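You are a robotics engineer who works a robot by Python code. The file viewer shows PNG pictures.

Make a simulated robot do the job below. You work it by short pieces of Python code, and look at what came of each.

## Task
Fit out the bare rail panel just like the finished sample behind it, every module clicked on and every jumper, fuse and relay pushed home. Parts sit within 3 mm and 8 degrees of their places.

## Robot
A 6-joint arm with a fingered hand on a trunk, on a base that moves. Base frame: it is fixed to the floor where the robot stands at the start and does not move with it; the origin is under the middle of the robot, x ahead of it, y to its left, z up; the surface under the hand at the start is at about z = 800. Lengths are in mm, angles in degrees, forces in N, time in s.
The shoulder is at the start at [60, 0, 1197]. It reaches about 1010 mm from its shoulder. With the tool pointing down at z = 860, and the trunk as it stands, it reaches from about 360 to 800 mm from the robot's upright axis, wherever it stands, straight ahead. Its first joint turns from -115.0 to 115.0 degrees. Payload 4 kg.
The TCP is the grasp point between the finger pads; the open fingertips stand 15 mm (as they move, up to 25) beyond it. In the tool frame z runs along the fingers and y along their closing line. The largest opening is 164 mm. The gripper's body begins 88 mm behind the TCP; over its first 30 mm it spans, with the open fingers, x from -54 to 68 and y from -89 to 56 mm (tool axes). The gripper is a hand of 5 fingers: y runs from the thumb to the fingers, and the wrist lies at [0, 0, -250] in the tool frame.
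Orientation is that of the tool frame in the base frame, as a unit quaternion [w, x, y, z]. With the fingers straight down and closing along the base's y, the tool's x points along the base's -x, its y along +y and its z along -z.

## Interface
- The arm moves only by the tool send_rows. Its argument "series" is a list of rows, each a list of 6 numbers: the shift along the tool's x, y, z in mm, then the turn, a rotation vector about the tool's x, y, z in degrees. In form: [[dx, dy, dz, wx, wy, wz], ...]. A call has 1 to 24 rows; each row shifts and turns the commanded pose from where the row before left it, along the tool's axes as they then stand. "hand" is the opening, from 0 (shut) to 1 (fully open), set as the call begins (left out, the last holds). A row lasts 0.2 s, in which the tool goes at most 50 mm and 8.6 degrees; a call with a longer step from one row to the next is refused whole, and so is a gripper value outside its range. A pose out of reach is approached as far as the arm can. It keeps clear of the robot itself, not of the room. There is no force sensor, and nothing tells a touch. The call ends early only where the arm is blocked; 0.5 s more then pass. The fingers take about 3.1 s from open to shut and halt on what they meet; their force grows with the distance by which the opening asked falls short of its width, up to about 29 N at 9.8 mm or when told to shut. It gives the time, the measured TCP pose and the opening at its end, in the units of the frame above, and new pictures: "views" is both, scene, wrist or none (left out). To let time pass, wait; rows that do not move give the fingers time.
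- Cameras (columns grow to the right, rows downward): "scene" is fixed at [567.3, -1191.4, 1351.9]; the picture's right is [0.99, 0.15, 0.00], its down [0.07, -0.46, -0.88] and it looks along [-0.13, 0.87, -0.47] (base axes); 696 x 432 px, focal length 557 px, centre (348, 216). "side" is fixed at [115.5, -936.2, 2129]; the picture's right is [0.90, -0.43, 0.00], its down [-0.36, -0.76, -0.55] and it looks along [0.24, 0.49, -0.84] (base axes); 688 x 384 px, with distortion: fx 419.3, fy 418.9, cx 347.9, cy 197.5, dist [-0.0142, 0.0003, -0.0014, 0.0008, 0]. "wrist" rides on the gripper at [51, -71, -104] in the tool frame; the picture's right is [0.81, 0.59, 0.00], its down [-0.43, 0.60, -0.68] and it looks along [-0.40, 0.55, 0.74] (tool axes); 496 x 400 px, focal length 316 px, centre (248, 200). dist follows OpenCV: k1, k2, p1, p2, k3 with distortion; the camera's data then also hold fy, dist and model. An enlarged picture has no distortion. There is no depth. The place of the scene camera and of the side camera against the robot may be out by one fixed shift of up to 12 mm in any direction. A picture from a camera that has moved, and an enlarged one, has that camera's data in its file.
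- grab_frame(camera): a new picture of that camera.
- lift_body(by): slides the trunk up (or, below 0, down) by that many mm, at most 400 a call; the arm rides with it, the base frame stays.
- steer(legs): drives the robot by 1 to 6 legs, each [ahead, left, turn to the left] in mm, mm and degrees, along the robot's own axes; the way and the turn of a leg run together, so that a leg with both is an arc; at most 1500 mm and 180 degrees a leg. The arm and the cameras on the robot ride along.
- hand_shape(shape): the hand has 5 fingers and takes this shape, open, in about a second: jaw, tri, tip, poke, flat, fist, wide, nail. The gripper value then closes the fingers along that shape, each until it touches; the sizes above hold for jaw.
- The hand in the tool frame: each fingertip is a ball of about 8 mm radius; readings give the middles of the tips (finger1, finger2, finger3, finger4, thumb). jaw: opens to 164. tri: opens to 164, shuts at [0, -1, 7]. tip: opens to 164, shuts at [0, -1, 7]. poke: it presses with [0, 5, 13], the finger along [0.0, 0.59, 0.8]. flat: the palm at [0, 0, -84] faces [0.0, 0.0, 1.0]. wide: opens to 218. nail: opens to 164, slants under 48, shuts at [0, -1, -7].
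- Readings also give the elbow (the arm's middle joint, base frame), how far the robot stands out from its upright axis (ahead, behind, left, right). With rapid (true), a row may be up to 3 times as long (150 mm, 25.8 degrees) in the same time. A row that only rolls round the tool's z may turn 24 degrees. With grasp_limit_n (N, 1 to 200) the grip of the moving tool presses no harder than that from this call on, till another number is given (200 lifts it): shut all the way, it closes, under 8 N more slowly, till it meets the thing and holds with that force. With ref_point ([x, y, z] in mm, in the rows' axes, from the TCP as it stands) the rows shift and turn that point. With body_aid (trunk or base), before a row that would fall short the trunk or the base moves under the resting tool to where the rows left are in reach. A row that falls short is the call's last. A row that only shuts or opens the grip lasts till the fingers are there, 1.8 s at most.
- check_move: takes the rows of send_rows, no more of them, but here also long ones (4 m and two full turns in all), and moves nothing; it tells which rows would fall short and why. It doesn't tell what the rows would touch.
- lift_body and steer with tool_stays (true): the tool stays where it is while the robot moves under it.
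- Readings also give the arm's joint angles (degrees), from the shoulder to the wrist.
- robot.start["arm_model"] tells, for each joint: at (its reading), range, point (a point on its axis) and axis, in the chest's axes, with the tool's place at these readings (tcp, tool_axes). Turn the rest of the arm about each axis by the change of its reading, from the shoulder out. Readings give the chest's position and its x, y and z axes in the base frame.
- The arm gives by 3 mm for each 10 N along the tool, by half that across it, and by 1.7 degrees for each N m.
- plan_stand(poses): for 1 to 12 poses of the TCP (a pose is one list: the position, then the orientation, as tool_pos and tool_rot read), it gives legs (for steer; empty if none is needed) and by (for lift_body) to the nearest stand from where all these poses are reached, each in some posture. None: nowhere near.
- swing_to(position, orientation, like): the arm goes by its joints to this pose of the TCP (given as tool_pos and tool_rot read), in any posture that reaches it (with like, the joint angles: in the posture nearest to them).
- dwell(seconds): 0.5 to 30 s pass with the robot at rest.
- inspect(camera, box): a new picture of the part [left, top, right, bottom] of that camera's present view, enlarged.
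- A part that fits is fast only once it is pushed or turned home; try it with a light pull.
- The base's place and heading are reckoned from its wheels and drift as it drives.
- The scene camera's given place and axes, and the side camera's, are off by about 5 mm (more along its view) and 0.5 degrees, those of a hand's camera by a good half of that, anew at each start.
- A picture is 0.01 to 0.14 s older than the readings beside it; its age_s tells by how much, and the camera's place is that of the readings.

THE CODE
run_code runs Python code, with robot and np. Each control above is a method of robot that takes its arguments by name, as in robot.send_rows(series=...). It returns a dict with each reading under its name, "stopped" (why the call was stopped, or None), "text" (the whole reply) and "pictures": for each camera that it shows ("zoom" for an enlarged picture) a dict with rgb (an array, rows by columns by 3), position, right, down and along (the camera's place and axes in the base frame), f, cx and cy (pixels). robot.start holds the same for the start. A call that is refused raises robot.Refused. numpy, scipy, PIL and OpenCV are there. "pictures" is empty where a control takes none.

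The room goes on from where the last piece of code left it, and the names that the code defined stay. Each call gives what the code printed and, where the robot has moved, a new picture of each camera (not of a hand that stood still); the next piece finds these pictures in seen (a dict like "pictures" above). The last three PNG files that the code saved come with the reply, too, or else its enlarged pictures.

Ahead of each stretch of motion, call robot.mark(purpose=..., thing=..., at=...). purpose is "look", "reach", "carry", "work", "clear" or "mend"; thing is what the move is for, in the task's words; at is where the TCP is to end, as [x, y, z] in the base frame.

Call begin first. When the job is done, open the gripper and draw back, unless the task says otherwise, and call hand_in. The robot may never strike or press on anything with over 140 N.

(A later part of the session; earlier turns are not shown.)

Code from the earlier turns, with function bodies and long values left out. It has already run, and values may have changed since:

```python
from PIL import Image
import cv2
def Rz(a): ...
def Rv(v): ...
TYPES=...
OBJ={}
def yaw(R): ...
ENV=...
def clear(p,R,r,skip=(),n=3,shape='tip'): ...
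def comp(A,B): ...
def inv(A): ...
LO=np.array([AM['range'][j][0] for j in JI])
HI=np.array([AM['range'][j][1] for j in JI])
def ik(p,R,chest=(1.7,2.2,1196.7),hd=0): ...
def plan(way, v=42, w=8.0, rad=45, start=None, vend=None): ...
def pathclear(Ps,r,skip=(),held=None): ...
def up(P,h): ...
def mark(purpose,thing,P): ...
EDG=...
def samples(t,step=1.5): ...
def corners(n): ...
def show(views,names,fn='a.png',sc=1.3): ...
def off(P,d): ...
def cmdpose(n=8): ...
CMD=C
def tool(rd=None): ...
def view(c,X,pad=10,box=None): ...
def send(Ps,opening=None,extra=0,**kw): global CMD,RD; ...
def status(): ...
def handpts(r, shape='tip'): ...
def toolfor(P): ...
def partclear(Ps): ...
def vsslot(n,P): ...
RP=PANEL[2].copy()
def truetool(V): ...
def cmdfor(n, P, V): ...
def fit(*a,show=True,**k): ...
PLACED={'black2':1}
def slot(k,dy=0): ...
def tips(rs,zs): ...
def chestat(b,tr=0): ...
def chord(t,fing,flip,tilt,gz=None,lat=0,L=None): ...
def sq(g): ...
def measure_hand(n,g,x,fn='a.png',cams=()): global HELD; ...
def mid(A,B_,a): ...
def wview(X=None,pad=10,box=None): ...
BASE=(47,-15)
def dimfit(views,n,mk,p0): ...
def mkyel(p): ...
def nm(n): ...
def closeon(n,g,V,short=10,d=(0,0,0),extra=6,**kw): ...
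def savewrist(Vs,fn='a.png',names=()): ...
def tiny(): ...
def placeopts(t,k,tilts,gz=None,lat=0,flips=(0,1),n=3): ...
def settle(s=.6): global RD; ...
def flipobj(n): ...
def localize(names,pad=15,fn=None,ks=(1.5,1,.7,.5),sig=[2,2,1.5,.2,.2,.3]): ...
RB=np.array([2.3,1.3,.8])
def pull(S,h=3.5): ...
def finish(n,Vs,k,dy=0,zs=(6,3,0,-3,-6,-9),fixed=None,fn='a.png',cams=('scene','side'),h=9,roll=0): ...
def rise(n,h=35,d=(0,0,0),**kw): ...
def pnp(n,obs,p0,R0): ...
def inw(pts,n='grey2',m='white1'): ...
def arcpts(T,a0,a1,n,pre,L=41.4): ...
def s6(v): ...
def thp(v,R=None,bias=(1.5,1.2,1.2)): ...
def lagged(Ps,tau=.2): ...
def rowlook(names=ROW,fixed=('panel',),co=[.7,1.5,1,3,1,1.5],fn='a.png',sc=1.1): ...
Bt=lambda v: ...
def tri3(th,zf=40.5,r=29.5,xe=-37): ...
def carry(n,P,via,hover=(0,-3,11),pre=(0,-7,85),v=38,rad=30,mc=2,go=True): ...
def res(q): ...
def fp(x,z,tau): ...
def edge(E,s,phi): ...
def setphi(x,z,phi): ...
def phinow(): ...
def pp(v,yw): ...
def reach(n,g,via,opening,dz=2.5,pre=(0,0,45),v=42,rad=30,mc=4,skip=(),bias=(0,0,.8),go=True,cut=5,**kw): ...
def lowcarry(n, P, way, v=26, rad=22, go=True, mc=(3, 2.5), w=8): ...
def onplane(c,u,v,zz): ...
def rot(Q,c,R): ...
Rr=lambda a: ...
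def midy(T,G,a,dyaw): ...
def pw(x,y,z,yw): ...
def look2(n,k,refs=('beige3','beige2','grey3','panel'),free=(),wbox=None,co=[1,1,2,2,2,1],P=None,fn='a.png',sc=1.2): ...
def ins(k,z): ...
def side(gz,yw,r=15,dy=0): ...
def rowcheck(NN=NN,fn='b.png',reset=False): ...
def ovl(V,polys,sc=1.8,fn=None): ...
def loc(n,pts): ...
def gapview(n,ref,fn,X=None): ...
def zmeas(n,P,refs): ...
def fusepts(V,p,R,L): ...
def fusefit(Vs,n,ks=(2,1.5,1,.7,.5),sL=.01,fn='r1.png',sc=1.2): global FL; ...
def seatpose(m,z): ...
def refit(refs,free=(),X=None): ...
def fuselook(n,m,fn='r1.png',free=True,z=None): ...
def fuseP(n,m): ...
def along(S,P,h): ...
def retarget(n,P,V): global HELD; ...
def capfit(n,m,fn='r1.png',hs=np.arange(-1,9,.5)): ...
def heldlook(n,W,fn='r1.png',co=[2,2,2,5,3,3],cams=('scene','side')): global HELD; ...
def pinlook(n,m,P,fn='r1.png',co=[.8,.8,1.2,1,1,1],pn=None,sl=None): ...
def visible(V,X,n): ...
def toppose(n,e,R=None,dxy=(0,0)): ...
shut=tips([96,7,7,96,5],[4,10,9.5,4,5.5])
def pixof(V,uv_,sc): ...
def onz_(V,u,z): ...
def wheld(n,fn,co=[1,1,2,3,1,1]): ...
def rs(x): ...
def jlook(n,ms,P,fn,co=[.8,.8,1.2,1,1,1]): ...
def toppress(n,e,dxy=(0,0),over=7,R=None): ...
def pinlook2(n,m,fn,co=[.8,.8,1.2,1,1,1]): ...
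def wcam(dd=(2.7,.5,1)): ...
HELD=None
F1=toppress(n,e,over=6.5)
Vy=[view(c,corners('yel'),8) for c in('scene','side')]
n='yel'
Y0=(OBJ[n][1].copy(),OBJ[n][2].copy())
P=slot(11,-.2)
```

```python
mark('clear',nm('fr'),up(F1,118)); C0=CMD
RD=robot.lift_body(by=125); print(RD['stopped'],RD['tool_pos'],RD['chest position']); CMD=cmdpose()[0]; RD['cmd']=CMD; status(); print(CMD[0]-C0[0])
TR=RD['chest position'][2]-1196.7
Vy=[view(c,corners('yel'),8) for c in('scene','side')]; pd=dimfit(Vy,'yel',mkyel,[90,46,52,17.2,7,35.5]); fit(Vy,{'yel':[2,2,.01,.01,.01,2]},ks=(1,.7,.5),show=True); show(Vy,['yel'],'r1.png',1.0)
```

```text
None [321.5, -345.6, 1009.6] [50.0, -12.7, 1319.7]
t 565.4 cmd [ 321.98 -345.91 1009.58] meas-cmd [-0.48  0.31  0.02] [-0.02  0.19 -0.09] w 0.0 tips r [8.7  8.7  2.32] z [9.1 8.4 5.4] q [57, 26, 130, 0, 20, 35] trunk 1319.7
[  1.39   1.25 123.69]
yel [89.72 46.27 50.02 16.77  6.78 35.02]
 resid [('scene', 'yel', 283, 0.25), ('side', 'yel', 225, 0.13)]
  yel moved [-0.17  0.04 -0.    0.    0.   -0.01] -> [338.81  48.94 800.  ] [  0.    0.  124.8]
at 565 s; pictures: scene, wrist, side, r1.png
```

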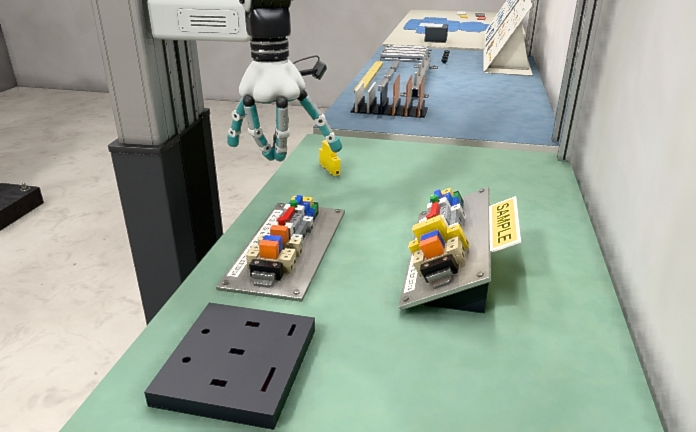

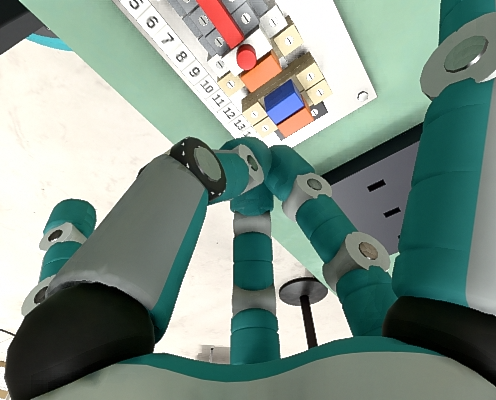

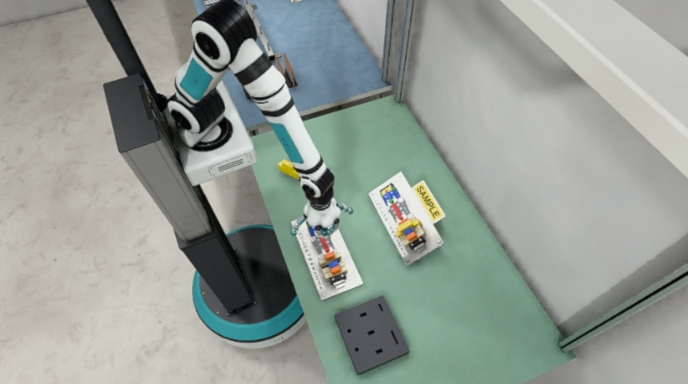

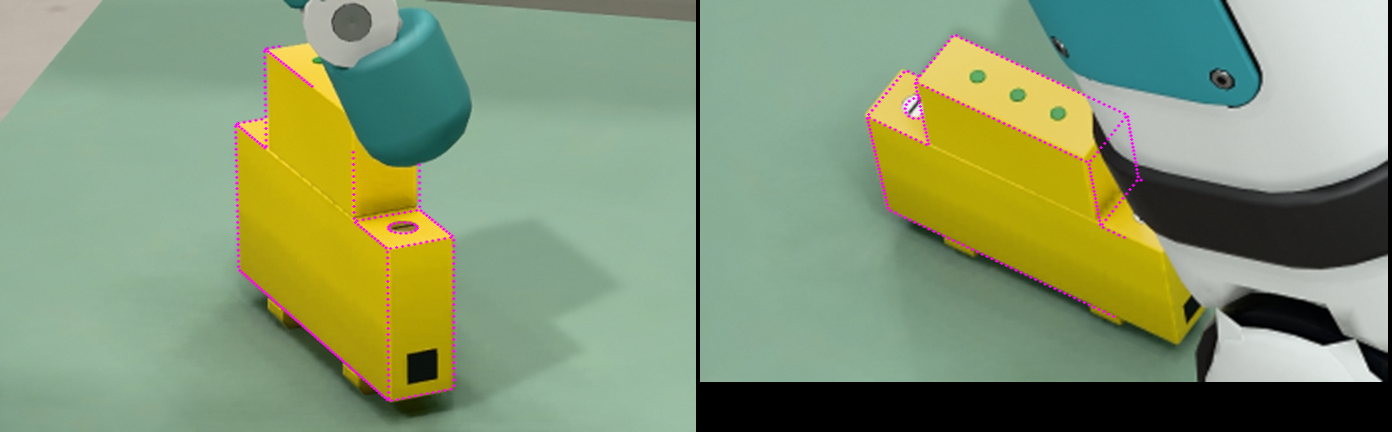

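```python
import inspect as _i
from PIL import Image
r=robot.inspect(camera='scene',box=[0,0,696,432]); Image.fromarray(r['pictures']['zoom']['rgb']).save('s.png')
r=robot.inspect(camera='side',box=[0,0,688,384]); Image.fromarray(r['pictures']['zoom']['rgb']).save('d.png')
print(TYPES['yel'], OBJ['yel'])
```

```text
{'boxes': [(90, 17.2, 7, 46), (52, 17.2, 46, 72)], 'L': 52, 'gz': 62, 'top': 72} ['yel', array([338.81,  48.94, 800.  ]), array([[-0.57, -0.82,  0.  ],
       [ 0.82, -0.57,  0.  ],
       [-0.  ,  0.  ,  1.  ]])]
at 565 s; pictures: s.png, d.png
```

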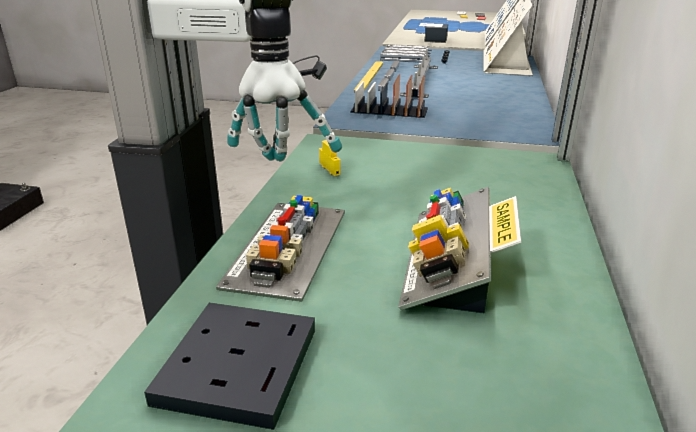

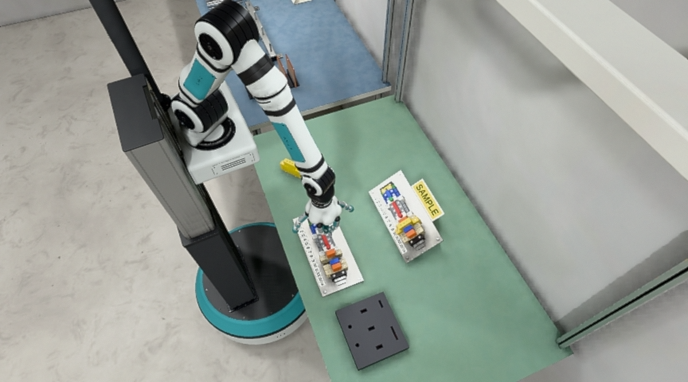

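```python
a=robot.inspect(camera='scene',box=[225,180,345,300])['pictures']['zoom']['rgb']; b=robot.inspect(camera='scene',box=[380,175,500,295])['pictures']['zoom']['rgb']
print(a.shape,b.shape)
def sv(ims,fn,h=700):
    ims=[np.array(Image.fromarray(i).resize((int(i.shape[1]*h/i.shape[0]),h),Image.LANCZOS)) for i in ims]; Image.fromarray(np.hstack(ims)).save(fn)
sv([a,b],'s.png')
a=robot.inspect(camera='side',box=[285,215,365,295])['pictures']['zoom']['rgb']; b=robot.inspect(camera='side',box=[365,175,445,255])['pictures']['zoom']['rgb']
sv([a,b],'d.png')
a=robot.inspect(camera='scene',box=[305,135,355,185])['pictures']['zoom']['rgb']; b=robot.inspect(camera='side',box=[270,148,310,188])['pictures']['zoom']['rgb']
sv([a,b],'y.png',500)
```

```text
(432, 696, 3) (432, 696, 3)
at 565 s; pictures: y.png
```

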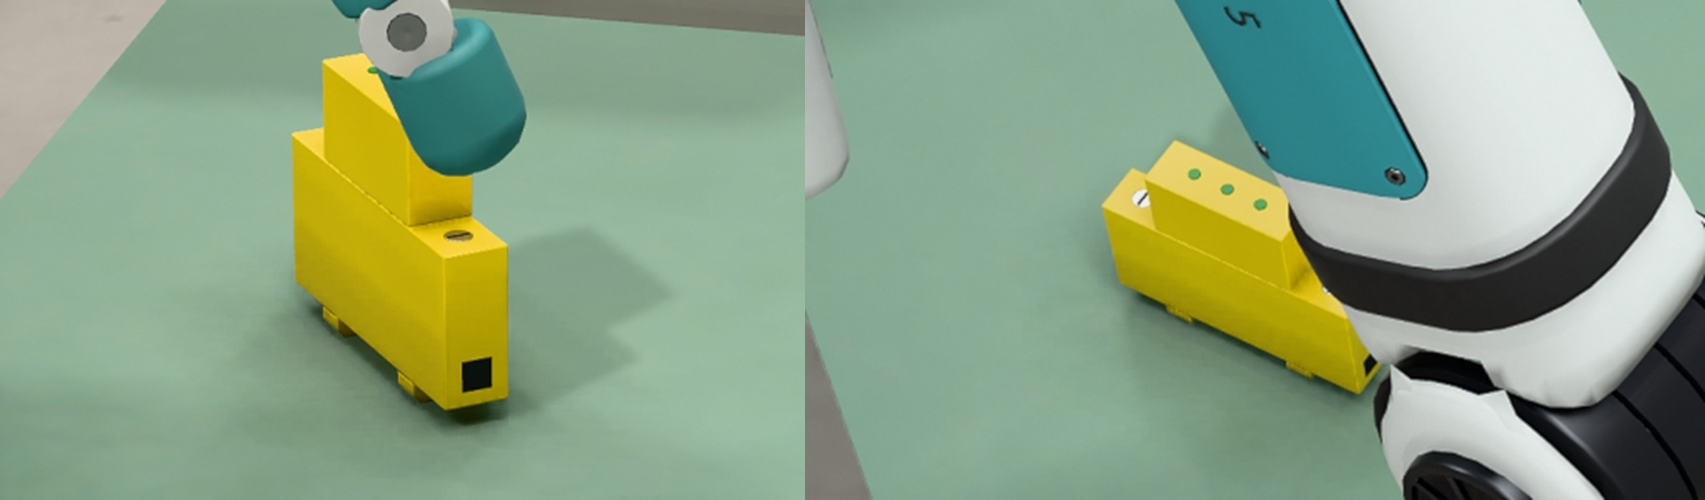

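```python
a=robot.inspect(camera='scene',box=[215,185,355,295])['pictures']['zoom']['rgb']; b=robot.inspect(camera='scene',box=[370,180,510,290])['pictures']['zoom']['rgb']
sv([a,b],'s.png',432)
a=robot.inspect(camera='side',box=[285,215,365,295])['pictures']['zoom']['rgb']; b=robot.inspect(camera='side',box=[365,175,445,255])['pictures']['zoom']['rgb']
sv([a,b],'d.png',384)
TYPES['yel']['boxes']=[(89.7,17.2,7,46.3),(50,17.2,46,72)]; TYPES['yel']['L']=50; EDG['yel']=mkyel([89.7,46.3,50,17.2,7,35])
g=chord('yel',3,0,1.5,66,0,L=50); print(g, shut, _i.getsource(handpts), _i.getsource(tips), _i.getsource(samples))
G=comp(OBJ['yel'][1:],g[:2]); print(G, tool())
```

```text
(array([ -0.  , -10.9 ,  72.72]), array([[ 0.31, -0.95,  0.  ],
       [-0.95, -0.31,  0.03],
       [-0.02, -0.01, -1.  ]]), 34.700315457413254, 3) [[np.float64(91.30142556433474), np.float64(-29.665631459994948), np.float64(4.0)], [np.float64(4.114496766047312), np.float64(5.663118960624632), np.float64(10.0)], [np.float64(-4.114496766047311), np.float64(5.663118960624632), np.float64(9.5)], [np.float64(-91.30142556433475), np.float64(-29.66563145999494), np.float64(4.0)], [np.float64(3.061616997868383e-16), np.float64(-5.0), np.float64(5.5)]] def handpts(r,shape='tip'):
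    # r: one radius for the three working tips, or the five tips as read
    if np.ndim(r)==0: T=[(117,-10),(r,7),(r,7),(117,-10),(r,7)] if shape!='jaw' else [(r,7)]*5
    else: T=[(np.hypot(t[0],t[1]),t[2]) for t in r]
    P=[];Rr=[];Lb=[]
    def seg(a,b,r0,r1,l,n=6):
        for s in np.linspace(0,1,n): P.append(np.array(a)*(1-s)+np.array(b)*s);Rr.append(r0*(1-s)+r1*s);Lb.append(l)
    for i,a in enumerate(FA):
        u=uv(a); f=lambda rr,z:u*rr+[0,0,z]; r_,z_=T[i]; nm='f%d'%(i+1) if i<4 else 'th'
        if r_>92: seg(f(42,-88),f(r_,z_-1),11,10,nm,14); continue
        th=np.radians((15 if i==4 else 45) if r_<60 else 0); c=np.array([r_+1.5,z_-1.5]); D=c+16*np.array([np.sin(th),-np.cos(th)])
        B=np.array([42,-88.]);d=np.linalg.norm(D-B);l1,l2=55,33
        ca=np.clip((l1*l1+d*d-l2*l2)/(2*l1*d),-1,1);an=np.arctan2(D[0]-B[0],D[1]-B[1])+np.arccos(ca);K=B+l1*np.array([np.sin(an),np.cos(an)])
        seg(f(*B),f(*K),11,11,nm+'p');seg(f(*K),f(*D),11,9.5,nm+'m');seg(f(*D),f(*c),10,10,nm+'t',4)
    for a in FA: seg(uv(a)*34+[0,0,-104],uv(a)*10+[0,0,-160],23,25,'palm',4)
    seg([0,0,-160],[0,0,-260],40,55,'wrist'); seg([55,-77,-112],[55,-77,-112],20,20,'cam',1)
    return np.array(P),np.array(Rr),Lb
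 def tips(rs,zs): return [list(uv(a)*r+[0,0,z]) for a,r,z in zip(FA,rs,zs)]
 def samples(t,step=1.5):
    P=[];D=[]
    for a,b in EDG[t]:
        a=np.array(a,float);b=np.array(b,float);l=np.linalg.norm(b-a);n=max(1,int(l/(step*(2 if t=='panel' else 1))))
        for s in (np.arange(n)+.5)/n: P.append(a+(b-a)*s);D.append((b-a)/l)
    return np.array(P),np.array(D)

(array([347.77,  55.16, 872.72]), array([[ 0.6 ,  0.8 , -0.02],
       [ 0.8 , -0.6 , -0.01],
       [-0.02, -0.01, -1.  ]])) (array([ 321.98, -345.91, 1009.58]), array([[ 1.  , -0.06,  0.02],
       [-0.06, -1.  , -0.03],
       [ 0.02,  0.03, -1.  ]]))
at 565 s; pictures: s.png, d.png
```

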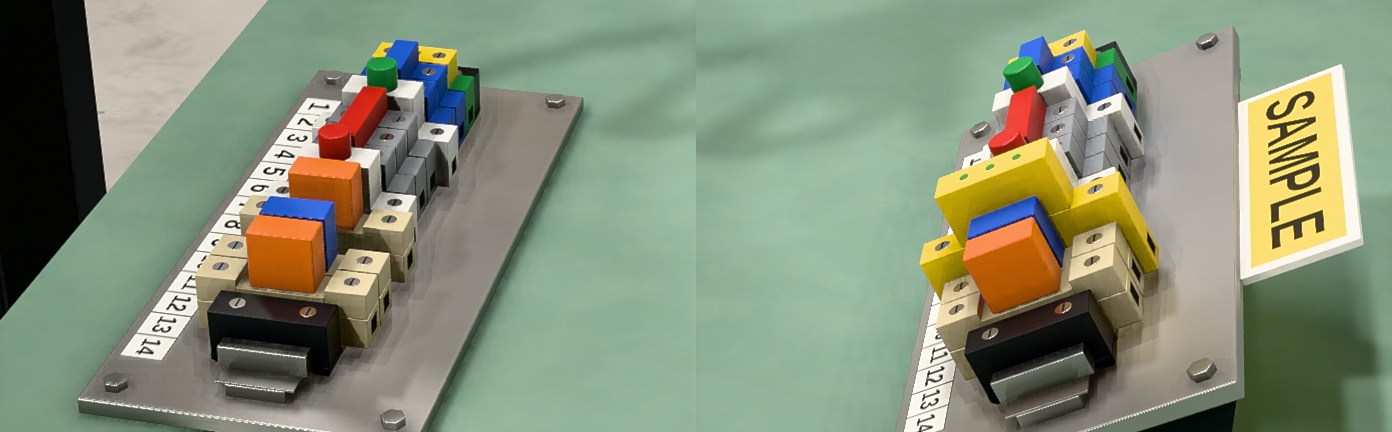

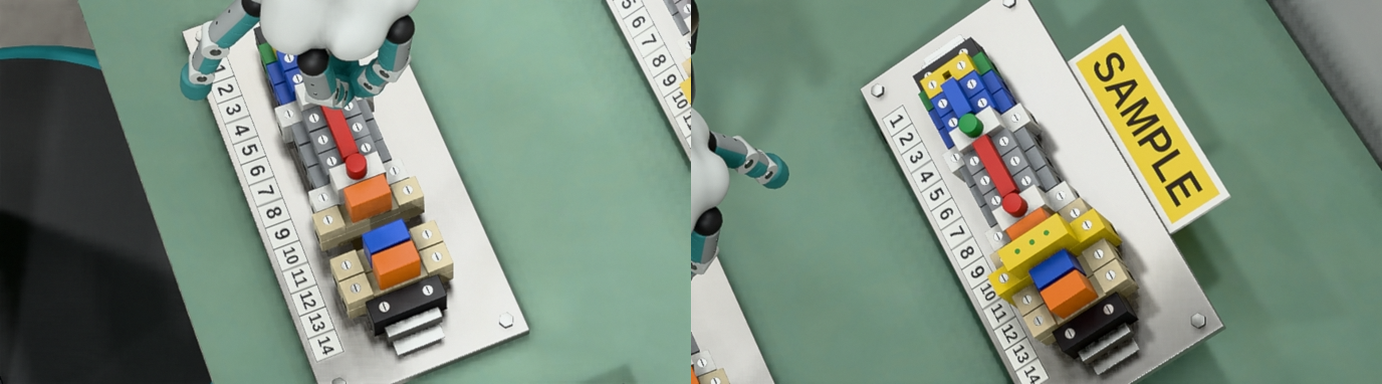

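```python
n='yel'
for via in ([(345,-170,945,0),(352,-40,920,0)],[(360,-170,950,0),(365,-30,922,0)]):
    G=reach(n,g,via,64,dz=2.5,pre=(0,0,36),go=False,bias=(2.3,1.3,.8))
print([ (k,np.round(b[0],0) if hasattr(b[0],'shape') else b) for k,b in ENV.items()])
for z in (0,36):
    q=ik(*up(G,z),chestat(BASE,RD['chest position'][2]-1196.7)); print(q)
print(robot.start['arm_model'])
```

```text
15 hand [(59.5, 'table', 'f2t', 29), (70.7, 'jb', 'f3t', 8), (74.0, 'fg', 'f3t', 6)] target [(2.6, 'yel', 'tht', 25)] q4 [0, -2, -113, 14, 7, 3] q5 [20, 11, 1, -4, -5, -9] q6 [36, 48, 172, 41, 47, 50] ikerr 5.9
15 hand [(59.5, 'table', 'f2t', 29), (74.8, 'jb', 'f3t', 8), (77.5, 'fg', 'f3t', 6)] target [(2.4, 'yel', 'tht', 25)] q4 [0, -2, -49, 19, 7, 3] q5 [20, 11, 1, -3, -5, -9] q6 [36, 49, 110, 37, 46, 50] ikerr 0.0
[('table', array([ 550., -300.,  750.])), ('wall', array([1130.,   42., 1200.])), ('post', array([ 926.,  225., 1300.])), ('post2', array([ 945.,  410., 1300.])), ('spanel', array([ 624., -338.,  850.])), ('smods', array([ 602., -337.,  889.])), ('sign', array([ 709., -342.,  900.])), ('sstand', array([ 650., -339.,  835.])), ('panel', array([ 327., -319.,  804.])), ('rail', array([ 327., -319.,  812.])), ('stopF', array([ 335., -188.,  821.])), ('stopN', array([ 319., -449.,  820.])), ('tray', array([ 336., -639.,  813.]))]
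(array([-16.,  48., 142.,   3.,  -9.,  50.]), 0.0)
(array([-16.,  40., 146.,   7.,  -4.,  47.]), 0.0)
{'at': [2.41, 14.33, 0.0, 116.07, -0.01, 49.6, -92.41], 'range': [[-112.0, 112.0], [-18.0, 155.0], [0.0, 0.0], [2.0, 147.0], [-164.0, 164.0], [-81.0, 81.0], [-172.0, 172.0]], 'point': [[58.7, -0.8, -99.6], [58.6, -0.9, 0.4], [84.6, -2.1, 103.0], [183.2, -6.4, 332.7], [306.9, -11.6, 278.6], [516.2, -20.3, 100.7], [516.3, -20.2, 30.7]], 'axis': [[0.0012, 0.0008, -1.0], [0.0421, 0.9991, 0.0008], [0.0, 0.0, 0.0], [0.0421, 0.9991, 0.0008], [0.7616, -0.0316, -0.6472], [0.0421, 0.9991, 0.0007], [0.0011, 0.0007, -1.0]], 'slides': [False, False, False, False, False, False, False], 'tcp': [516.5, -20.1, -149.3], 'tool_axes': [[-1.0, -0.0001, -0.0011], [-0.0001, 1.0, 0.0007], [0.0011, 0.0007, -1.0]]}
at 565 s; pictures: none, as the robot has not moved
```

```python
CH=lambda: chestat(BASE,RD['chest position'][2]-1196.7)
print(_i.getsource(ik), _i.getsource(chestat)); print({k:RD[k] for k in RD if 'chest' in k or 'base' in k})
def desing(Ps,lim=9):
    out=[]
    for p,R in Ps:
        a=R[:,2]; w=p-250*a; u=np.r_[w[:2]-np.array(BASE[:2]),0]; u/=np.linalg.norm(u); nr=np.cross([0,0,1],u); e=np.degrees(a@nr)
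        R0=Rv(-u*e)@R
        if abs(R0[:,2]@nr)>abs(a@nr): R0=Rv(u*e)@R
        q=ik(p,R0,CH())[0]; f=min(1,abs(q[4])/lim)
        out.append((p,mid((p,R0),(p,R),f)))
    return [Ps[0]]+out[1:-1]+[Ps[-1]]
T=tool(); bias=np.array([2.3,1.3,.8]); Gc=off(G,-bias+[0,0,2.5]); Hp=off(Gc,(2,0,33))
pts=[np.array(a,float) for a in [(352,-190,952),(366,-50,920)]]+[Hp[0]]; d=np.cumsum(np.linalg.norm(np.diff([T[0]]+pts,axis=0),axis=1)); d=np.minimum(1,d/d[-1]*1.1)
Ps=desing(plan([(p,mid(T,G,a)) for p,a in zip(pts,d)]+[Gc],v=40,rad=28))
for Q in Ps: print(Q[0],ik(*Q,CH()))
Lg=[off(Q,bias) for Q in lagged(Ps)]; print(pathclear(Lg[3:],(66+16)/2,[n]),pathclear(Lg[3:],(66+16)/2,[k for k in OBJ if k!=n]))
```

```text
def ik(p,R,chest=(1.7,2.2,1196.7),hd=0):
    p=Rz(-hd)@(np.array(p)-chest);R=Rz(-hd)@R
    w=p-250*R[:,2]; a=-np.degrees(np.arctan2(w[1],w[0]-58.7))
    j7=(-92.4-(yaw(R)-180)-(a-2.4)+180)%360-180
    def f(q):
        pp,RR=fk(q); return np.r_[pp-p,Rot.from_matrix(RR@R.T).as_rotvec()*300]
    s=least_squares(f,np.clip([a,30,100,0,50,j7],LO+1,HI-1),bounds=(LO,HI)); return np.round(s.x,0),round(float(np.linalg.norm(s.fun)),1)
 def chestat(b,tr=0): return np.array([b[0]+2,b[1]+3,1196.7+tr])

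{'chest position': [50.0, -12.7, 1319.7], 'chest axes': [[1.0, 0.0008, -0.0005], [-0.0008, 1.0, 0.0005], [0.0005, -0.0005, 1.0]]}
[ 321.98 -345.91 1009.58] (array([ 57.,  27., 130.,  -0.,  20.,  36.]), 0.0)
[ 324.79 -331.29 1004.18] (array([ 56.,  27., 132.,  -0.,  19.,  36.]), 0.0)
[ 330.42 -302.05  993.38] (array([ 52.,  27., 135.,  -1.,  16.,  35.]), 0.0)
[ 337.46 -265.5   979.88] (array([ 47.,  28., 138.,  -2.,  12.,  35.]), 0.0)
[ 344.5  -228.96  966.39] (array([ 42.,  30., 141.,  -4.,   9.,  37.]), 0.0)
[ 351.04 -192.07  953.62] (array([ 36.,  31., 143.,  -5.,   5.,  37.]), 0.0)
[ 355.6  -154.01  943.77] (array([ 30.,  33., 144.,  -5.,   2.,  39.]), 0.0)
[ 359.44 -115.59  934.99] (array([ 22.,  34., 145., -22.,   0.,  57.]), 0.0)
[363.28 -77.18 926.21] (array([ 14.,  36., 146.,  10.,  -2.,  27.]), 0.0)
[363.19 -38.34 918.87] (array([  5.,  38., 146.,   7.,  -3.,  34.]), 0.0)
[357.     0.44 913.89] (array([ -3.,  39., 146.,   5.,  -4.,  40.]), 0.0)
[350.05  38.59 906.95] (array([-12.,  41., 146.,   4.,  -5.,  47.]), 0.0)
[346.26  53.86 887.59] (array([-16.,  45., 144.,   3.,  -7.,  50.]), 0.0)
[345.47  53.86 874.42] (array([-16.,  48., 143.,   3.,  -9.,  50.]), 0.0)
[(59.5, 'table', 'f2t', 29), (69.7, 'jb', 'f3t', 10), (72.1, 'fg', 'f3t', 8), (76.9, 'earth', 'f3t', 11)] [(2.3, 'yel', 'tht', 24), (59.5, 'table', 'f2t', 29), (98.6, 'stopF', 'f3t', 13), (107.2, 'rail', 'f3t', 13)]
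at 565 s; pictures: none, as the robot has not moved
```

```python
Hp=off(Gc,(2,1,35))
pts=[np.array(a,float) for a in [(354,-190,952),(368,-50,922)]]+[Hp[0]]; d=np.cumsum(np.linalg.norm(np.diff([T[0]]+pts,axis=0),axis=1)); d=np.minimum(1,d/d[-1]*1.1)
Ps=desing(plan([(p,mid(T,G,a)) for p,a in zip(pts,d)]+[Gc],v=36,rad=22))
qs=[ik(*Q,CH()) for Q in Ps]; print([list(q[0][2:].astype(int)) for q in qs].__repr__().replace('np.int64',''),max(q[1] for q in qs))
Lg=[off(Q,bias) for Q in lagged(Ps)]; c=pathclear(Lg[3:],(70+16)/2,[k for k in OBJ if k!=n]); print(c)
assert c[0][0]>4
mark('reach',nm(n),G); send(Ps,opening=70); settle(.5)
V,x=localize([n],fn='a.png')
```

```text
[[(130), (0), (20), (36)], [(132), (0), (19), (36)], [(134), (-1), (17), (35)], [(137), (-2), (13), (35)], [(139), (-3), (10), (36)], [(141), (-4), (7), (37)], [(143), (-6), (5), (39)], [(144), (-8), (2), (42)], [(145), (-15), (1), (51)], [(146), (12), (-1), (25)], [(146), (8), (-2), (32)], [(146), (6), (-3), (37)], [(146), (5), (-4), (43)], [(146), (3), (-5), (49)], [(144), (3), (-7), (50)], [(143), (3), (-9), (50)]] 0.0
[(5.1, 'yel', 'tht', 28), (59.4, 'table', 'f2t', 33), (99.1, 'stopF', 'f3t', 15), (108.0, 'rail', 'f3t', 15)]
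15 rows; t 569.4 cmd [345.47  53.86 874.42] meas-cmd [2.23 2.24 2.38] [-0.11 -0.05 -0.08] w 71.2 tips r [43.32 43.68 43.7 ] z [5.7 8.  6.1] q [-16, 47, 143, 3, -8, 49] trunk 1319.6
 resid [(wrist, yel, 310, 0.1)]
  true-cmd [ 2.85  1.98  5.   -0.17 -0.05 -0.07] yaw 124.8
at 570 s; pictures: scene, wrist, side, a.png
```

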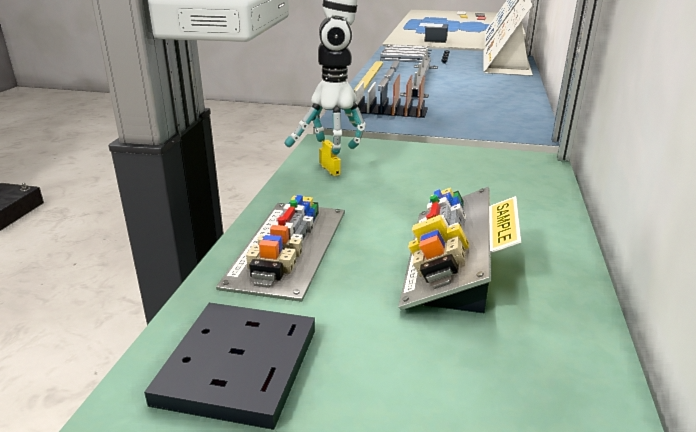

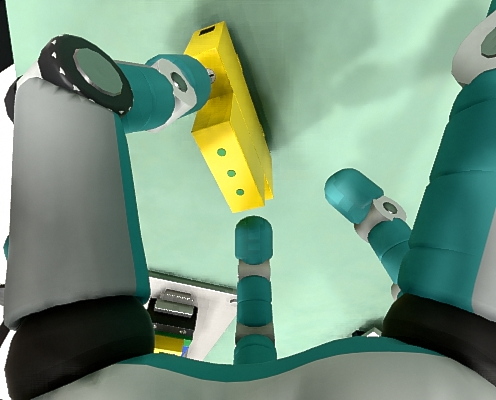

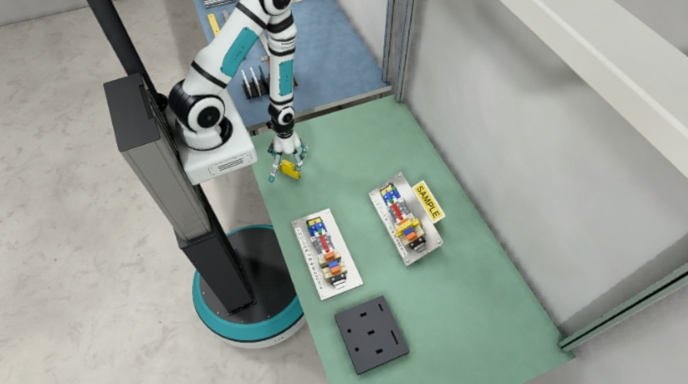

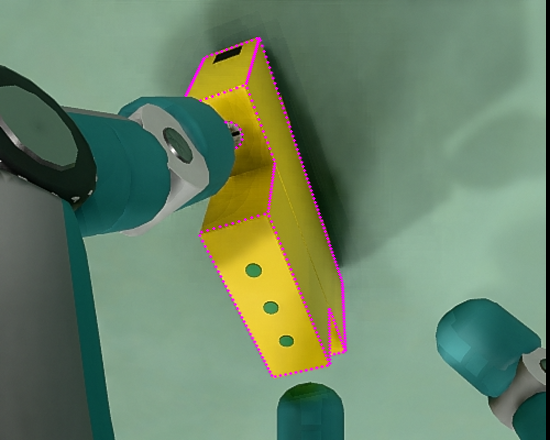

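```python
status()
Sc=view('scene',corners(n),25); Sd=view('side',corners(n),25)
show([Sc,Sd],[n],'b.png',1.0)
```

```text
t 569.9 cmd [345.47  53.86 874.42] meas-cmd [2.23 2.34 2.38] [-0.11 -0.05 -0.08] w 71.2 tips r [43.32 43.68 43.7 ] z [5.7 8.  6.1] q [-16, 47, 143, 3, -8, 49] trunk 1319.6
at 570 s; pictures: b.png
```

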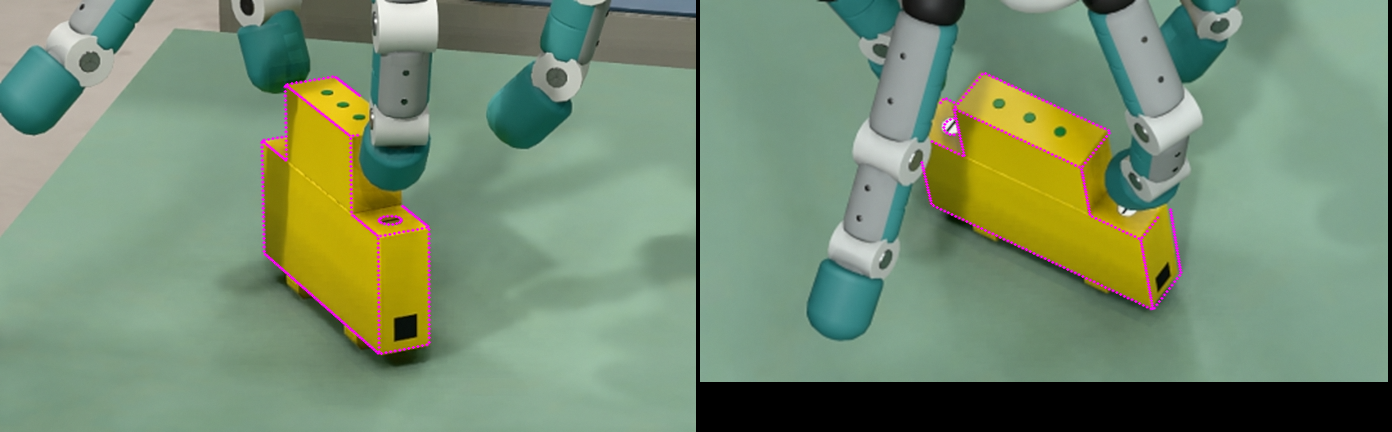

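```python
mark('reach',nm(n),G)
closeon(n,g,V,short=14,d=(0,0,.6),extra=5,grasp_limit_n=20)
Vs=measure_hand(n,g,x,fn='a.png',cams=('scene',))
```

```text
corr [-0.24  0.84 -6.1 ]
1 rows; t 570.6 cmd [344.92  53.19 868.32] meas-cmd [1.18 1.21 1.68] [ 0.12 -0.15 -0.17] w 71.2 tips r [43.32 43.68 43.7 ] z [5.7 8.  6.1] q [-15, 48, 142, 0, -9, 51] trunk 1319.6
6 rows; t 572.7 cmd [344.92  53.19 868.32] meas-cmd [1.68 1.01 1.98] [ 0.12 -0.15 -0.17] w 46.8 tips r [15.14 33.79 28.  ] z [-1.2  6.8  5.3] q [-15, 48, 142, 0, -9, 51] trunk 1319.6
 resid [(wrist, yel, 281, 0.12), (scene, yel, 285, 0.14)]
  in hand vs plan: shift [-3.8  -3.42 -0.56] turn [-0.39 -1.8   1.65]
at 573 s; pictures: scene, wrist, side, a.png
```

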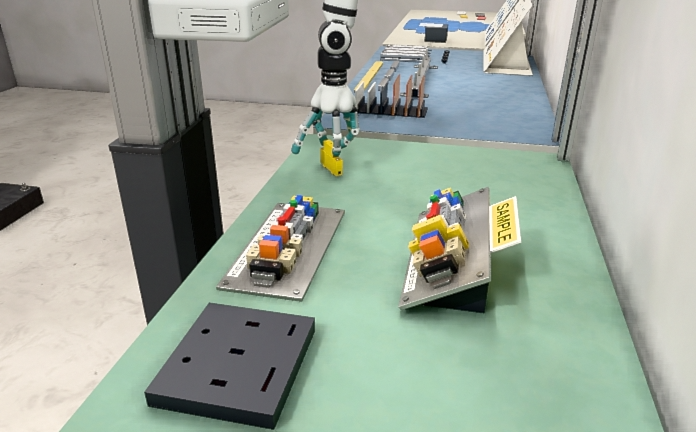

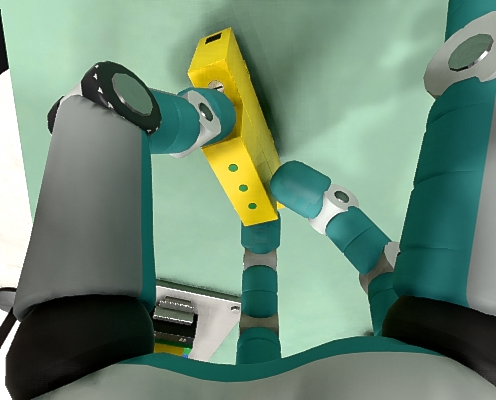

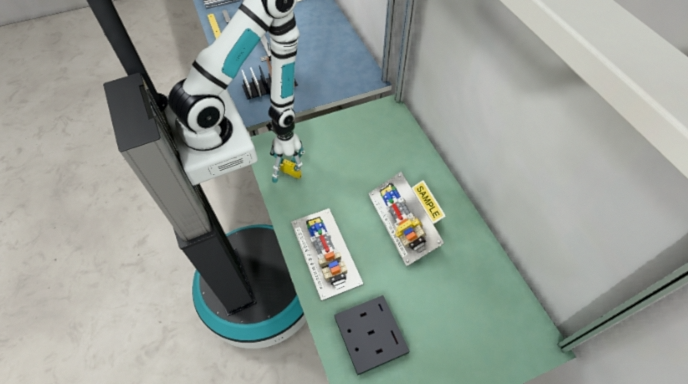

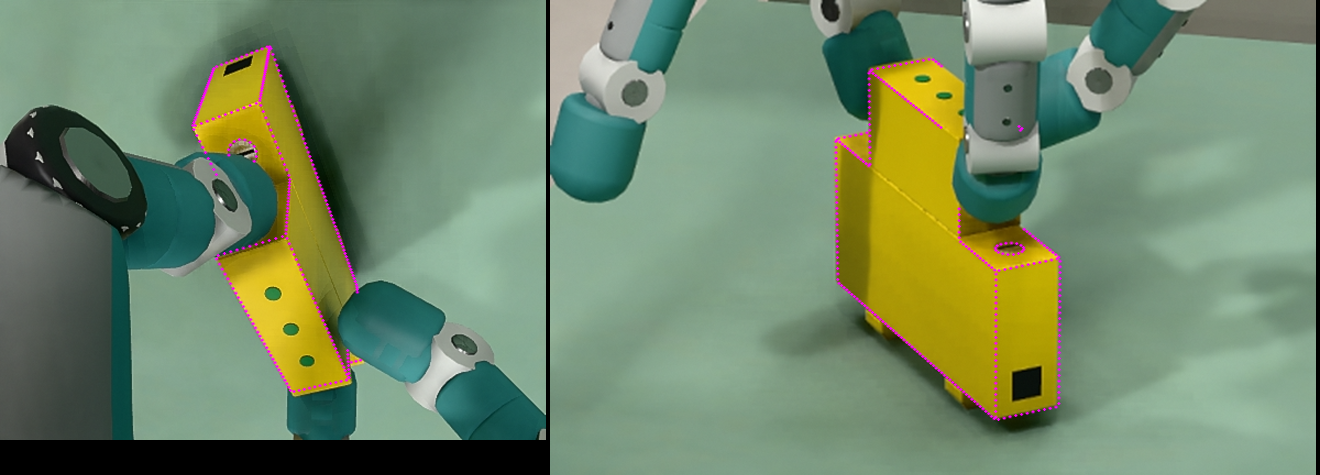

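```python
Tp=np.array(RD['fingertips']); print(Tp); H=HELD[1]; print((Tp-H[0])@H[1])
W0=wview(box=[150,60,350,260]); Image.fromarray(W0['rgb']).save('w.png')
P=slot(11,-.2); print(P, yaw(P[1]), yaw(OBJ[n][2]))
for Pp in (P,(P[0],P[1]@Rz(180))):
    Q=toolfor(Pp); print(Q[0],ik(*Q,CH()),pathclear([Q,Q],RD['fingertips'],[n]))
```

```text
[[ 96.9 -30.9   1.6]
 [  9.1  12.1  -1.2]
 [-17.5  28.9   6.8]
 [-90.3 -30.4   4.4]
 [ -0.1 -28.    5.3]]
[[ 60.72 -91.84  66.98]
 [ -5.08 -19.84  74.19]
 [-28.91   1.2   67.61]
 [  7.62  87.63  71.75]
 [ 30.61   0.49  67.26]]
(array([ 323.06, -381.68,  809.4 ]), array([[ 1.  ,  0.06,  0.  ],
       [-0.06,  1.  , -0.  ],
       [-0.  ,  0.  ,  1.  ]])) -3.485332616358591 126.45798340632386
[ 326.52 -389.57  882.51] (array([ 60.,  51., 113.,  -2.,  18., 109.]), 0.0) [(3.8, 'jr', 'f4', 1), (4.4, 'fg', 'f4', 1), (8.1, 'rb', 'f2t', 1), (9.3, 'o1', 'f3t', 1)]
[ 319.6  -373.78  882.51] (array([ 60.,  49., 120.,   2.,   8., -75.]), 0.0) [(1.7, 'fr', 'f2t', 1), (7.8, 'o1', 'f2t', 1), (10.2, 'rb', 'f3t', 1), (12.7, 'white2', 'f2t', 1)]
at 573 s; pictures: w.png
```

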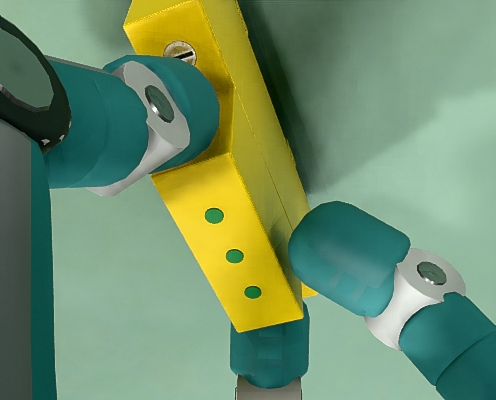

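```python
def carry2(n,P,way,v=26,rad=22,go=False,w=7,mc=(3,2.5)):
    Q=[]
    for a in way:
        if a[0]=='r': Pp=(P[0]+RP@np.array(a[1:4],float),P[1]@Rz(a[4]) if len(a)>4 else P[1])
        else: Pp=(np.array(a[:3],float),Rz(a[3]))
        Q.append(off(toolfor(Pp),-RB))
    Ps=desing(plan(Q,v=v,rad=rad,w=w)); Lg=[off(q,RB) for q in lagged(Ps)]; c1=pathclear(Lg[3:],RD['fingertips'],[n]); c2=partclear(Lg[4:]); qs=[ik(*q,CH()) for q in Ps]
    print(len(Ps),'hand',c1,'part',c2,'ikerr',max(q[1] for q in qs)); print([tuple(int(a) for a in q[0][2:]) for q in qs])
    if go:
        assert c1[0][0]>mc[0] and c2[0][0]>mc[1] and max(q[1] for q in qs)<1
        mark('carry',nm(n),toolfor(P)); send(Ps); settle(.6); OBJ[n][1:]=Pp
    return Ps
print(OBJ[n][1],RB,TYPES[OBJ['o1'][0]],TYPES[OBJ['beige3'][0]], OBJ['o1'][1], OBJ['fr'][1], TYPES['fuse'])
o=OBJ[n][1]
way=[(o[0]+2,o[1],826,126),(385,-45,862,100),(372,-185,905,50),('r',4,45,100,3),('r',0,0,92),('r',0,0,62)]
Ps=carry2(n,P,way,v=32,rad=20)
```

```text
[342.97  49.59 800.07] [2.3 1.3 0.8] {'boxes': [(30, 15, 0, 28)], 'L': 30, 'gz': 21, 'top': 28} {'boxes': [(78, 17.2, 7, 30), (78, 17.2, 30, 30.1)], 'L': 78, 'gz': 27, 'top': 34} [ 324.34 -364.86  839.27] [ 324.93 -345.42  863.44] {'boxes': [(15, 15, 0, 13)], 'L': 15, 'gz': 9, 'top': 13}
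24 hand [(60.0, 'fg', 'f4', 49), (62.4, 'fr', 'f3t', 49), (65.5, 'o1', 'f3t', 49), (66.2, 'jr', 'f4', 49)] part [(6.8, 'o1', 48), (8.6, 'rb', 48), (19.0, 'fr', 43), (23.0, 'white2', 45)] ikerr 0.0
[(142, 2, -10, 51), (143, 7, -8, 47), (145, 13, -6, 42), (145, 15, -3, 41), (144, 17, 0, 38), (143, -17, 3, 75), (143, -16, 5, 77), (143, -14, 6, 78), (143, -13, 7, 80), (142, -13, 9, 83), (141, -10, 11, 83), (140, -8, 12, 84), (139, -7, 14, 86), (138, -6, 16, 88), (137, -5, 17, 91), (135, -4, 18, 93), (134, -3, 19, 96), (132, -3, 20, 99), (129, -2, 21, 102), (127, -2, 23, 106), (124, -1, 25, 109), (119, -1, 26, 108), (117, -1, 25, 108), (117, -1, 24, 108)]
at 573 s; pictures: none, as the robot has not moved
```

```python
desing.__defaults__=(20,)
way=[(o[0]+2,o[1],826,126),(385,-45,864,100),(372,-185,908,50),('r',4,42,104,3),('r',0,0,95),('r',0,0,64)]
Ps=carry2(n,P,way,v=30,rad=20,go=True)
Vs=look2(n,11,refs=('beige3','beige1','beige2','o1','rb','o2','white2','black1','panel'),co=[2,2,2,4,2,2]); vsslot(n,P)
```

```text
24 hand [(62.0, 'fg', 'f4', 49), (64.2, 'fr', 'f3t', 49), (67.4, 'o1', 'f3t', 49), (68.0, 'table', 'f3t', 1)] part [(8.3, 'o1', 48), (9.9, 'rb', 48), (20.1, 'fr', 44), (23.9, 'white2', 46)] ikerr 0.0
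[(142, 2, -10, 51), (143, 3, -8, 51), (145, 7, -6, 48), (145, 7, -3, 48), (144, 14, 0, 41), (143, -9, 3, 67), (143, -8, 5, 68), (143, -7, 6, 70), (143, -7, 8, 73), (142, -6, 9, 75), (142, -6, 11, 78), (141, -6, 13, 81), (139, -5, 15, 84), (138, -5, 16, 87), (137, -4, 17, 90), (135, -4, 18, 93), (133, -3, 19, 96), (131, -3, 21, 99), (129, -2, 22, 102), (127, -2, 24, 106), (123, -1, 25, 109), (119, -1, 26, 108), (118, -1, 25, 108), (117, -1, 24, 108)]
23 rows; t 578.4 cmd [ 324.22 -390.87  945.71] meas-cmd [ 0.18 -0.73  0.89] [ 0.11 -0.1   0.06] w 46.5 tips r [15.14 33.74 29.2 ] z [-1.2  6.6  4.8] q [60, 41, 117, 0, 23, 107] trunk 1321.5
  true-cmd [ 2.83  0.27  1.18  0.34 -0.01  0.01]
   yel vs place [ 1.41  1.33 66.5 ] [ 1.87  0.5  -1.84]
at 579 s; pictures: scene, wrist, side, a.png
```

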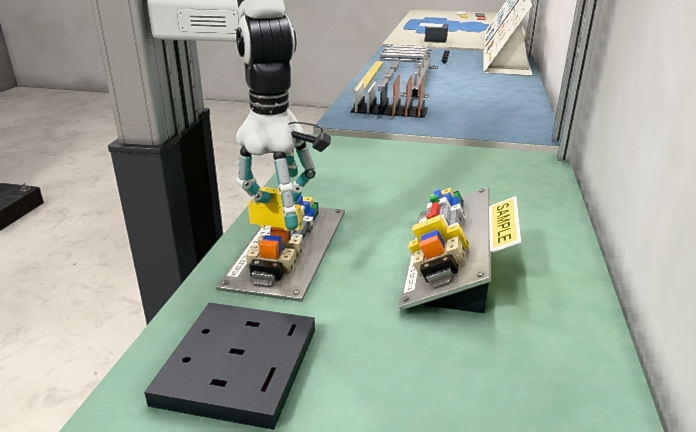

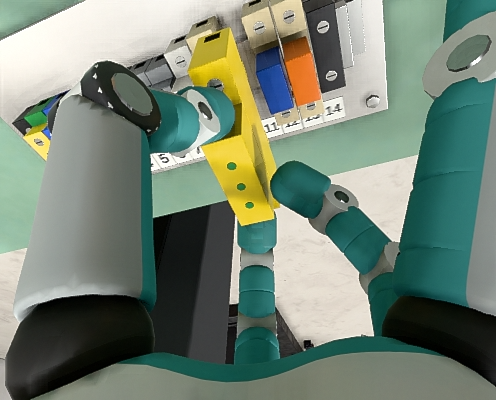

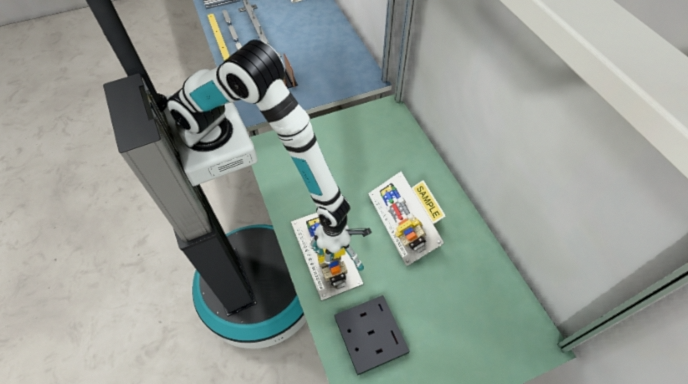

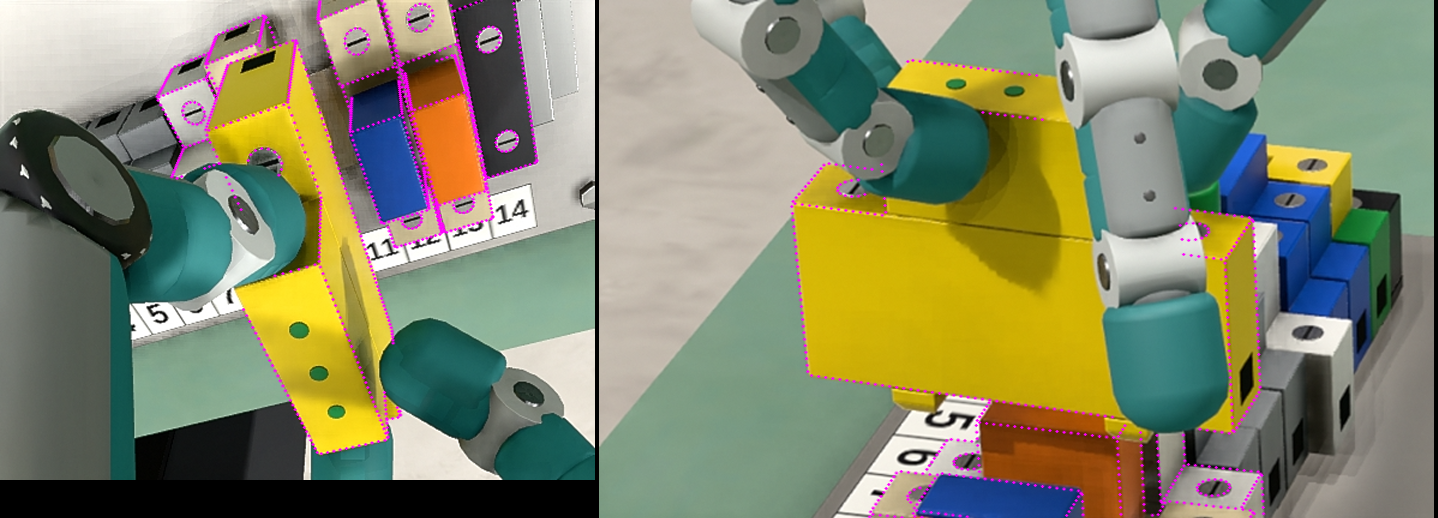

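```python
for m in ('white2','beige3','o1','beige1','rb','beige2','o2'):
    vsslot(m,slot(11))
Tt=truetool(Vs[0]); HELD=(n,comp(inv(Tt),OBJ[n][1:])); Tp=np.array(RD['fingertips']); H=HELD[1]; print((Tp-H[0])@H[1])
sv([Vs[3]['rgb']],'d.png',600)
S=cmdfor(n,P,Vs[0]); print(S[0],tool()[0], pathclear([off(S,RB),off(S,RB)],RD['fingertips'],[n]))
```

```text
white2 vs place [-0.02 36.11  0.03] [ 0.01 -0.33  0.32]
   beige3 vs place [-0.05 17.95  0.1 ] [ 2.01 -0.21  0.14]
   o1 vs place [ 0.26 16.66 29.87] [-0.01  0.28  0.49]
   beige1 vs place [ -0.13 -18.26   0.21] [0.6  0.05 0.15]
   rb vs place [ -0.48 -19.36  29.44] [-0.15  0.89  0.24]
   beige2 vs place [ -0.09 -36.14  -0.21] [ 1.52 -0.24 -0.46]
   o2 vs place [  0.88 -36.58  29.94] [ 0.9  -0.76 -0.22]
[[ 61.83 -88.77  67.69]
 [ -5.82 -19.99  72.64]
 [-30.09   0.56  65.52]
 [  2.6   86.01  66.41]
 [ 30.43   1.58  65.91]]
[ 322.56 -390.06  879.52] [ 324.22 -390.87  945.71] [(-2.6, 'jr', 'f4', 1), (4.0, 'fg', 'f4', 1), (6.3, 'rb', 'f2t', 1), (8.2, 'o2', 'f2t', 1)]
at 579 s; pictures: d.png
```

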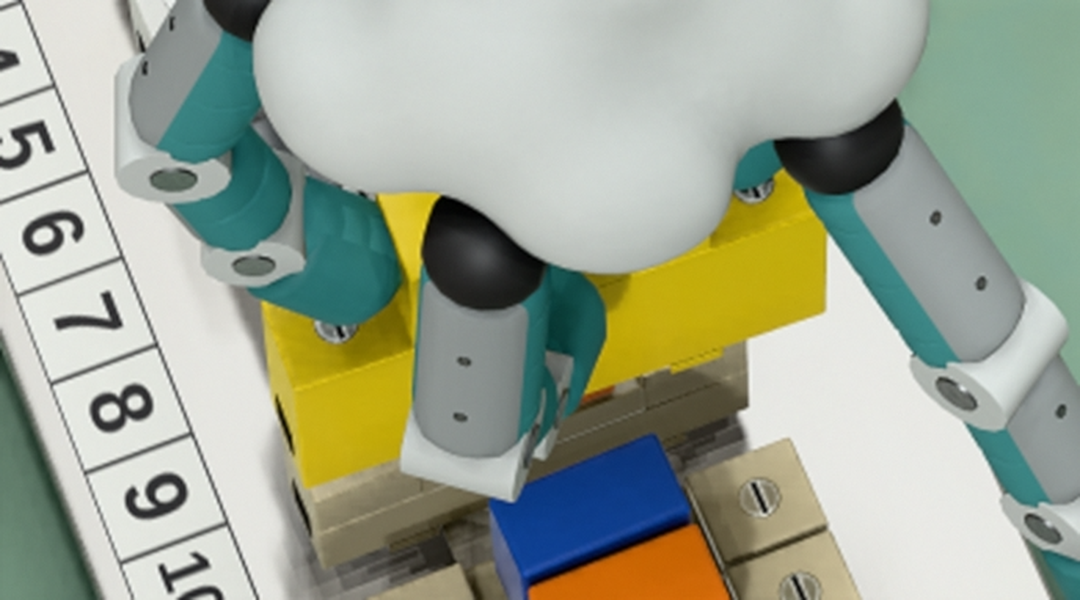

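```python
P0=slot(11,-.2); P=(P0[0],P0[1]@Rz(.15)@Rv([1.4,0,0])); ax=P[1][:,2]
S=cmdfor(n,P,Vs[0]); al=lambda S,h: off(S,ax*h)
mark('carry',nm(n),S)
send([tool()]+[al(S,h) for h in (62,58,54,47,40,34,31)]); settle(.5)
OBJ[n][1:]=al(P,31)
REF=('beige3','beige1','beige2','o1','rb','o2','white2','black1','panel')
Vs=look2(n,11,refs=REF,co=[1,1,1.5,2,1,1]); vsslot(n,P)
```

```text
7 rows; t 580.6 cmd [ 322.44 -392.55  910.32] meas-cmd [-0.34 -0.05 -2.12] [-0.18  0.39  0.11] w 46.0 tips r [15.14 31.81 29.5 ] z [-1.2  6.1  6.2] q [60, 47, 115, -2, 19, 106] trunk 1321.5
  true-cmd [ 0.88  0.15 -0.75  0.01  0.13  0.14]
   yel vs place [-3.29 -0.41 29.22] [-0.12  2.6  -0.19]
at 581 s; pictures: scene, wrist, side, a.png
```

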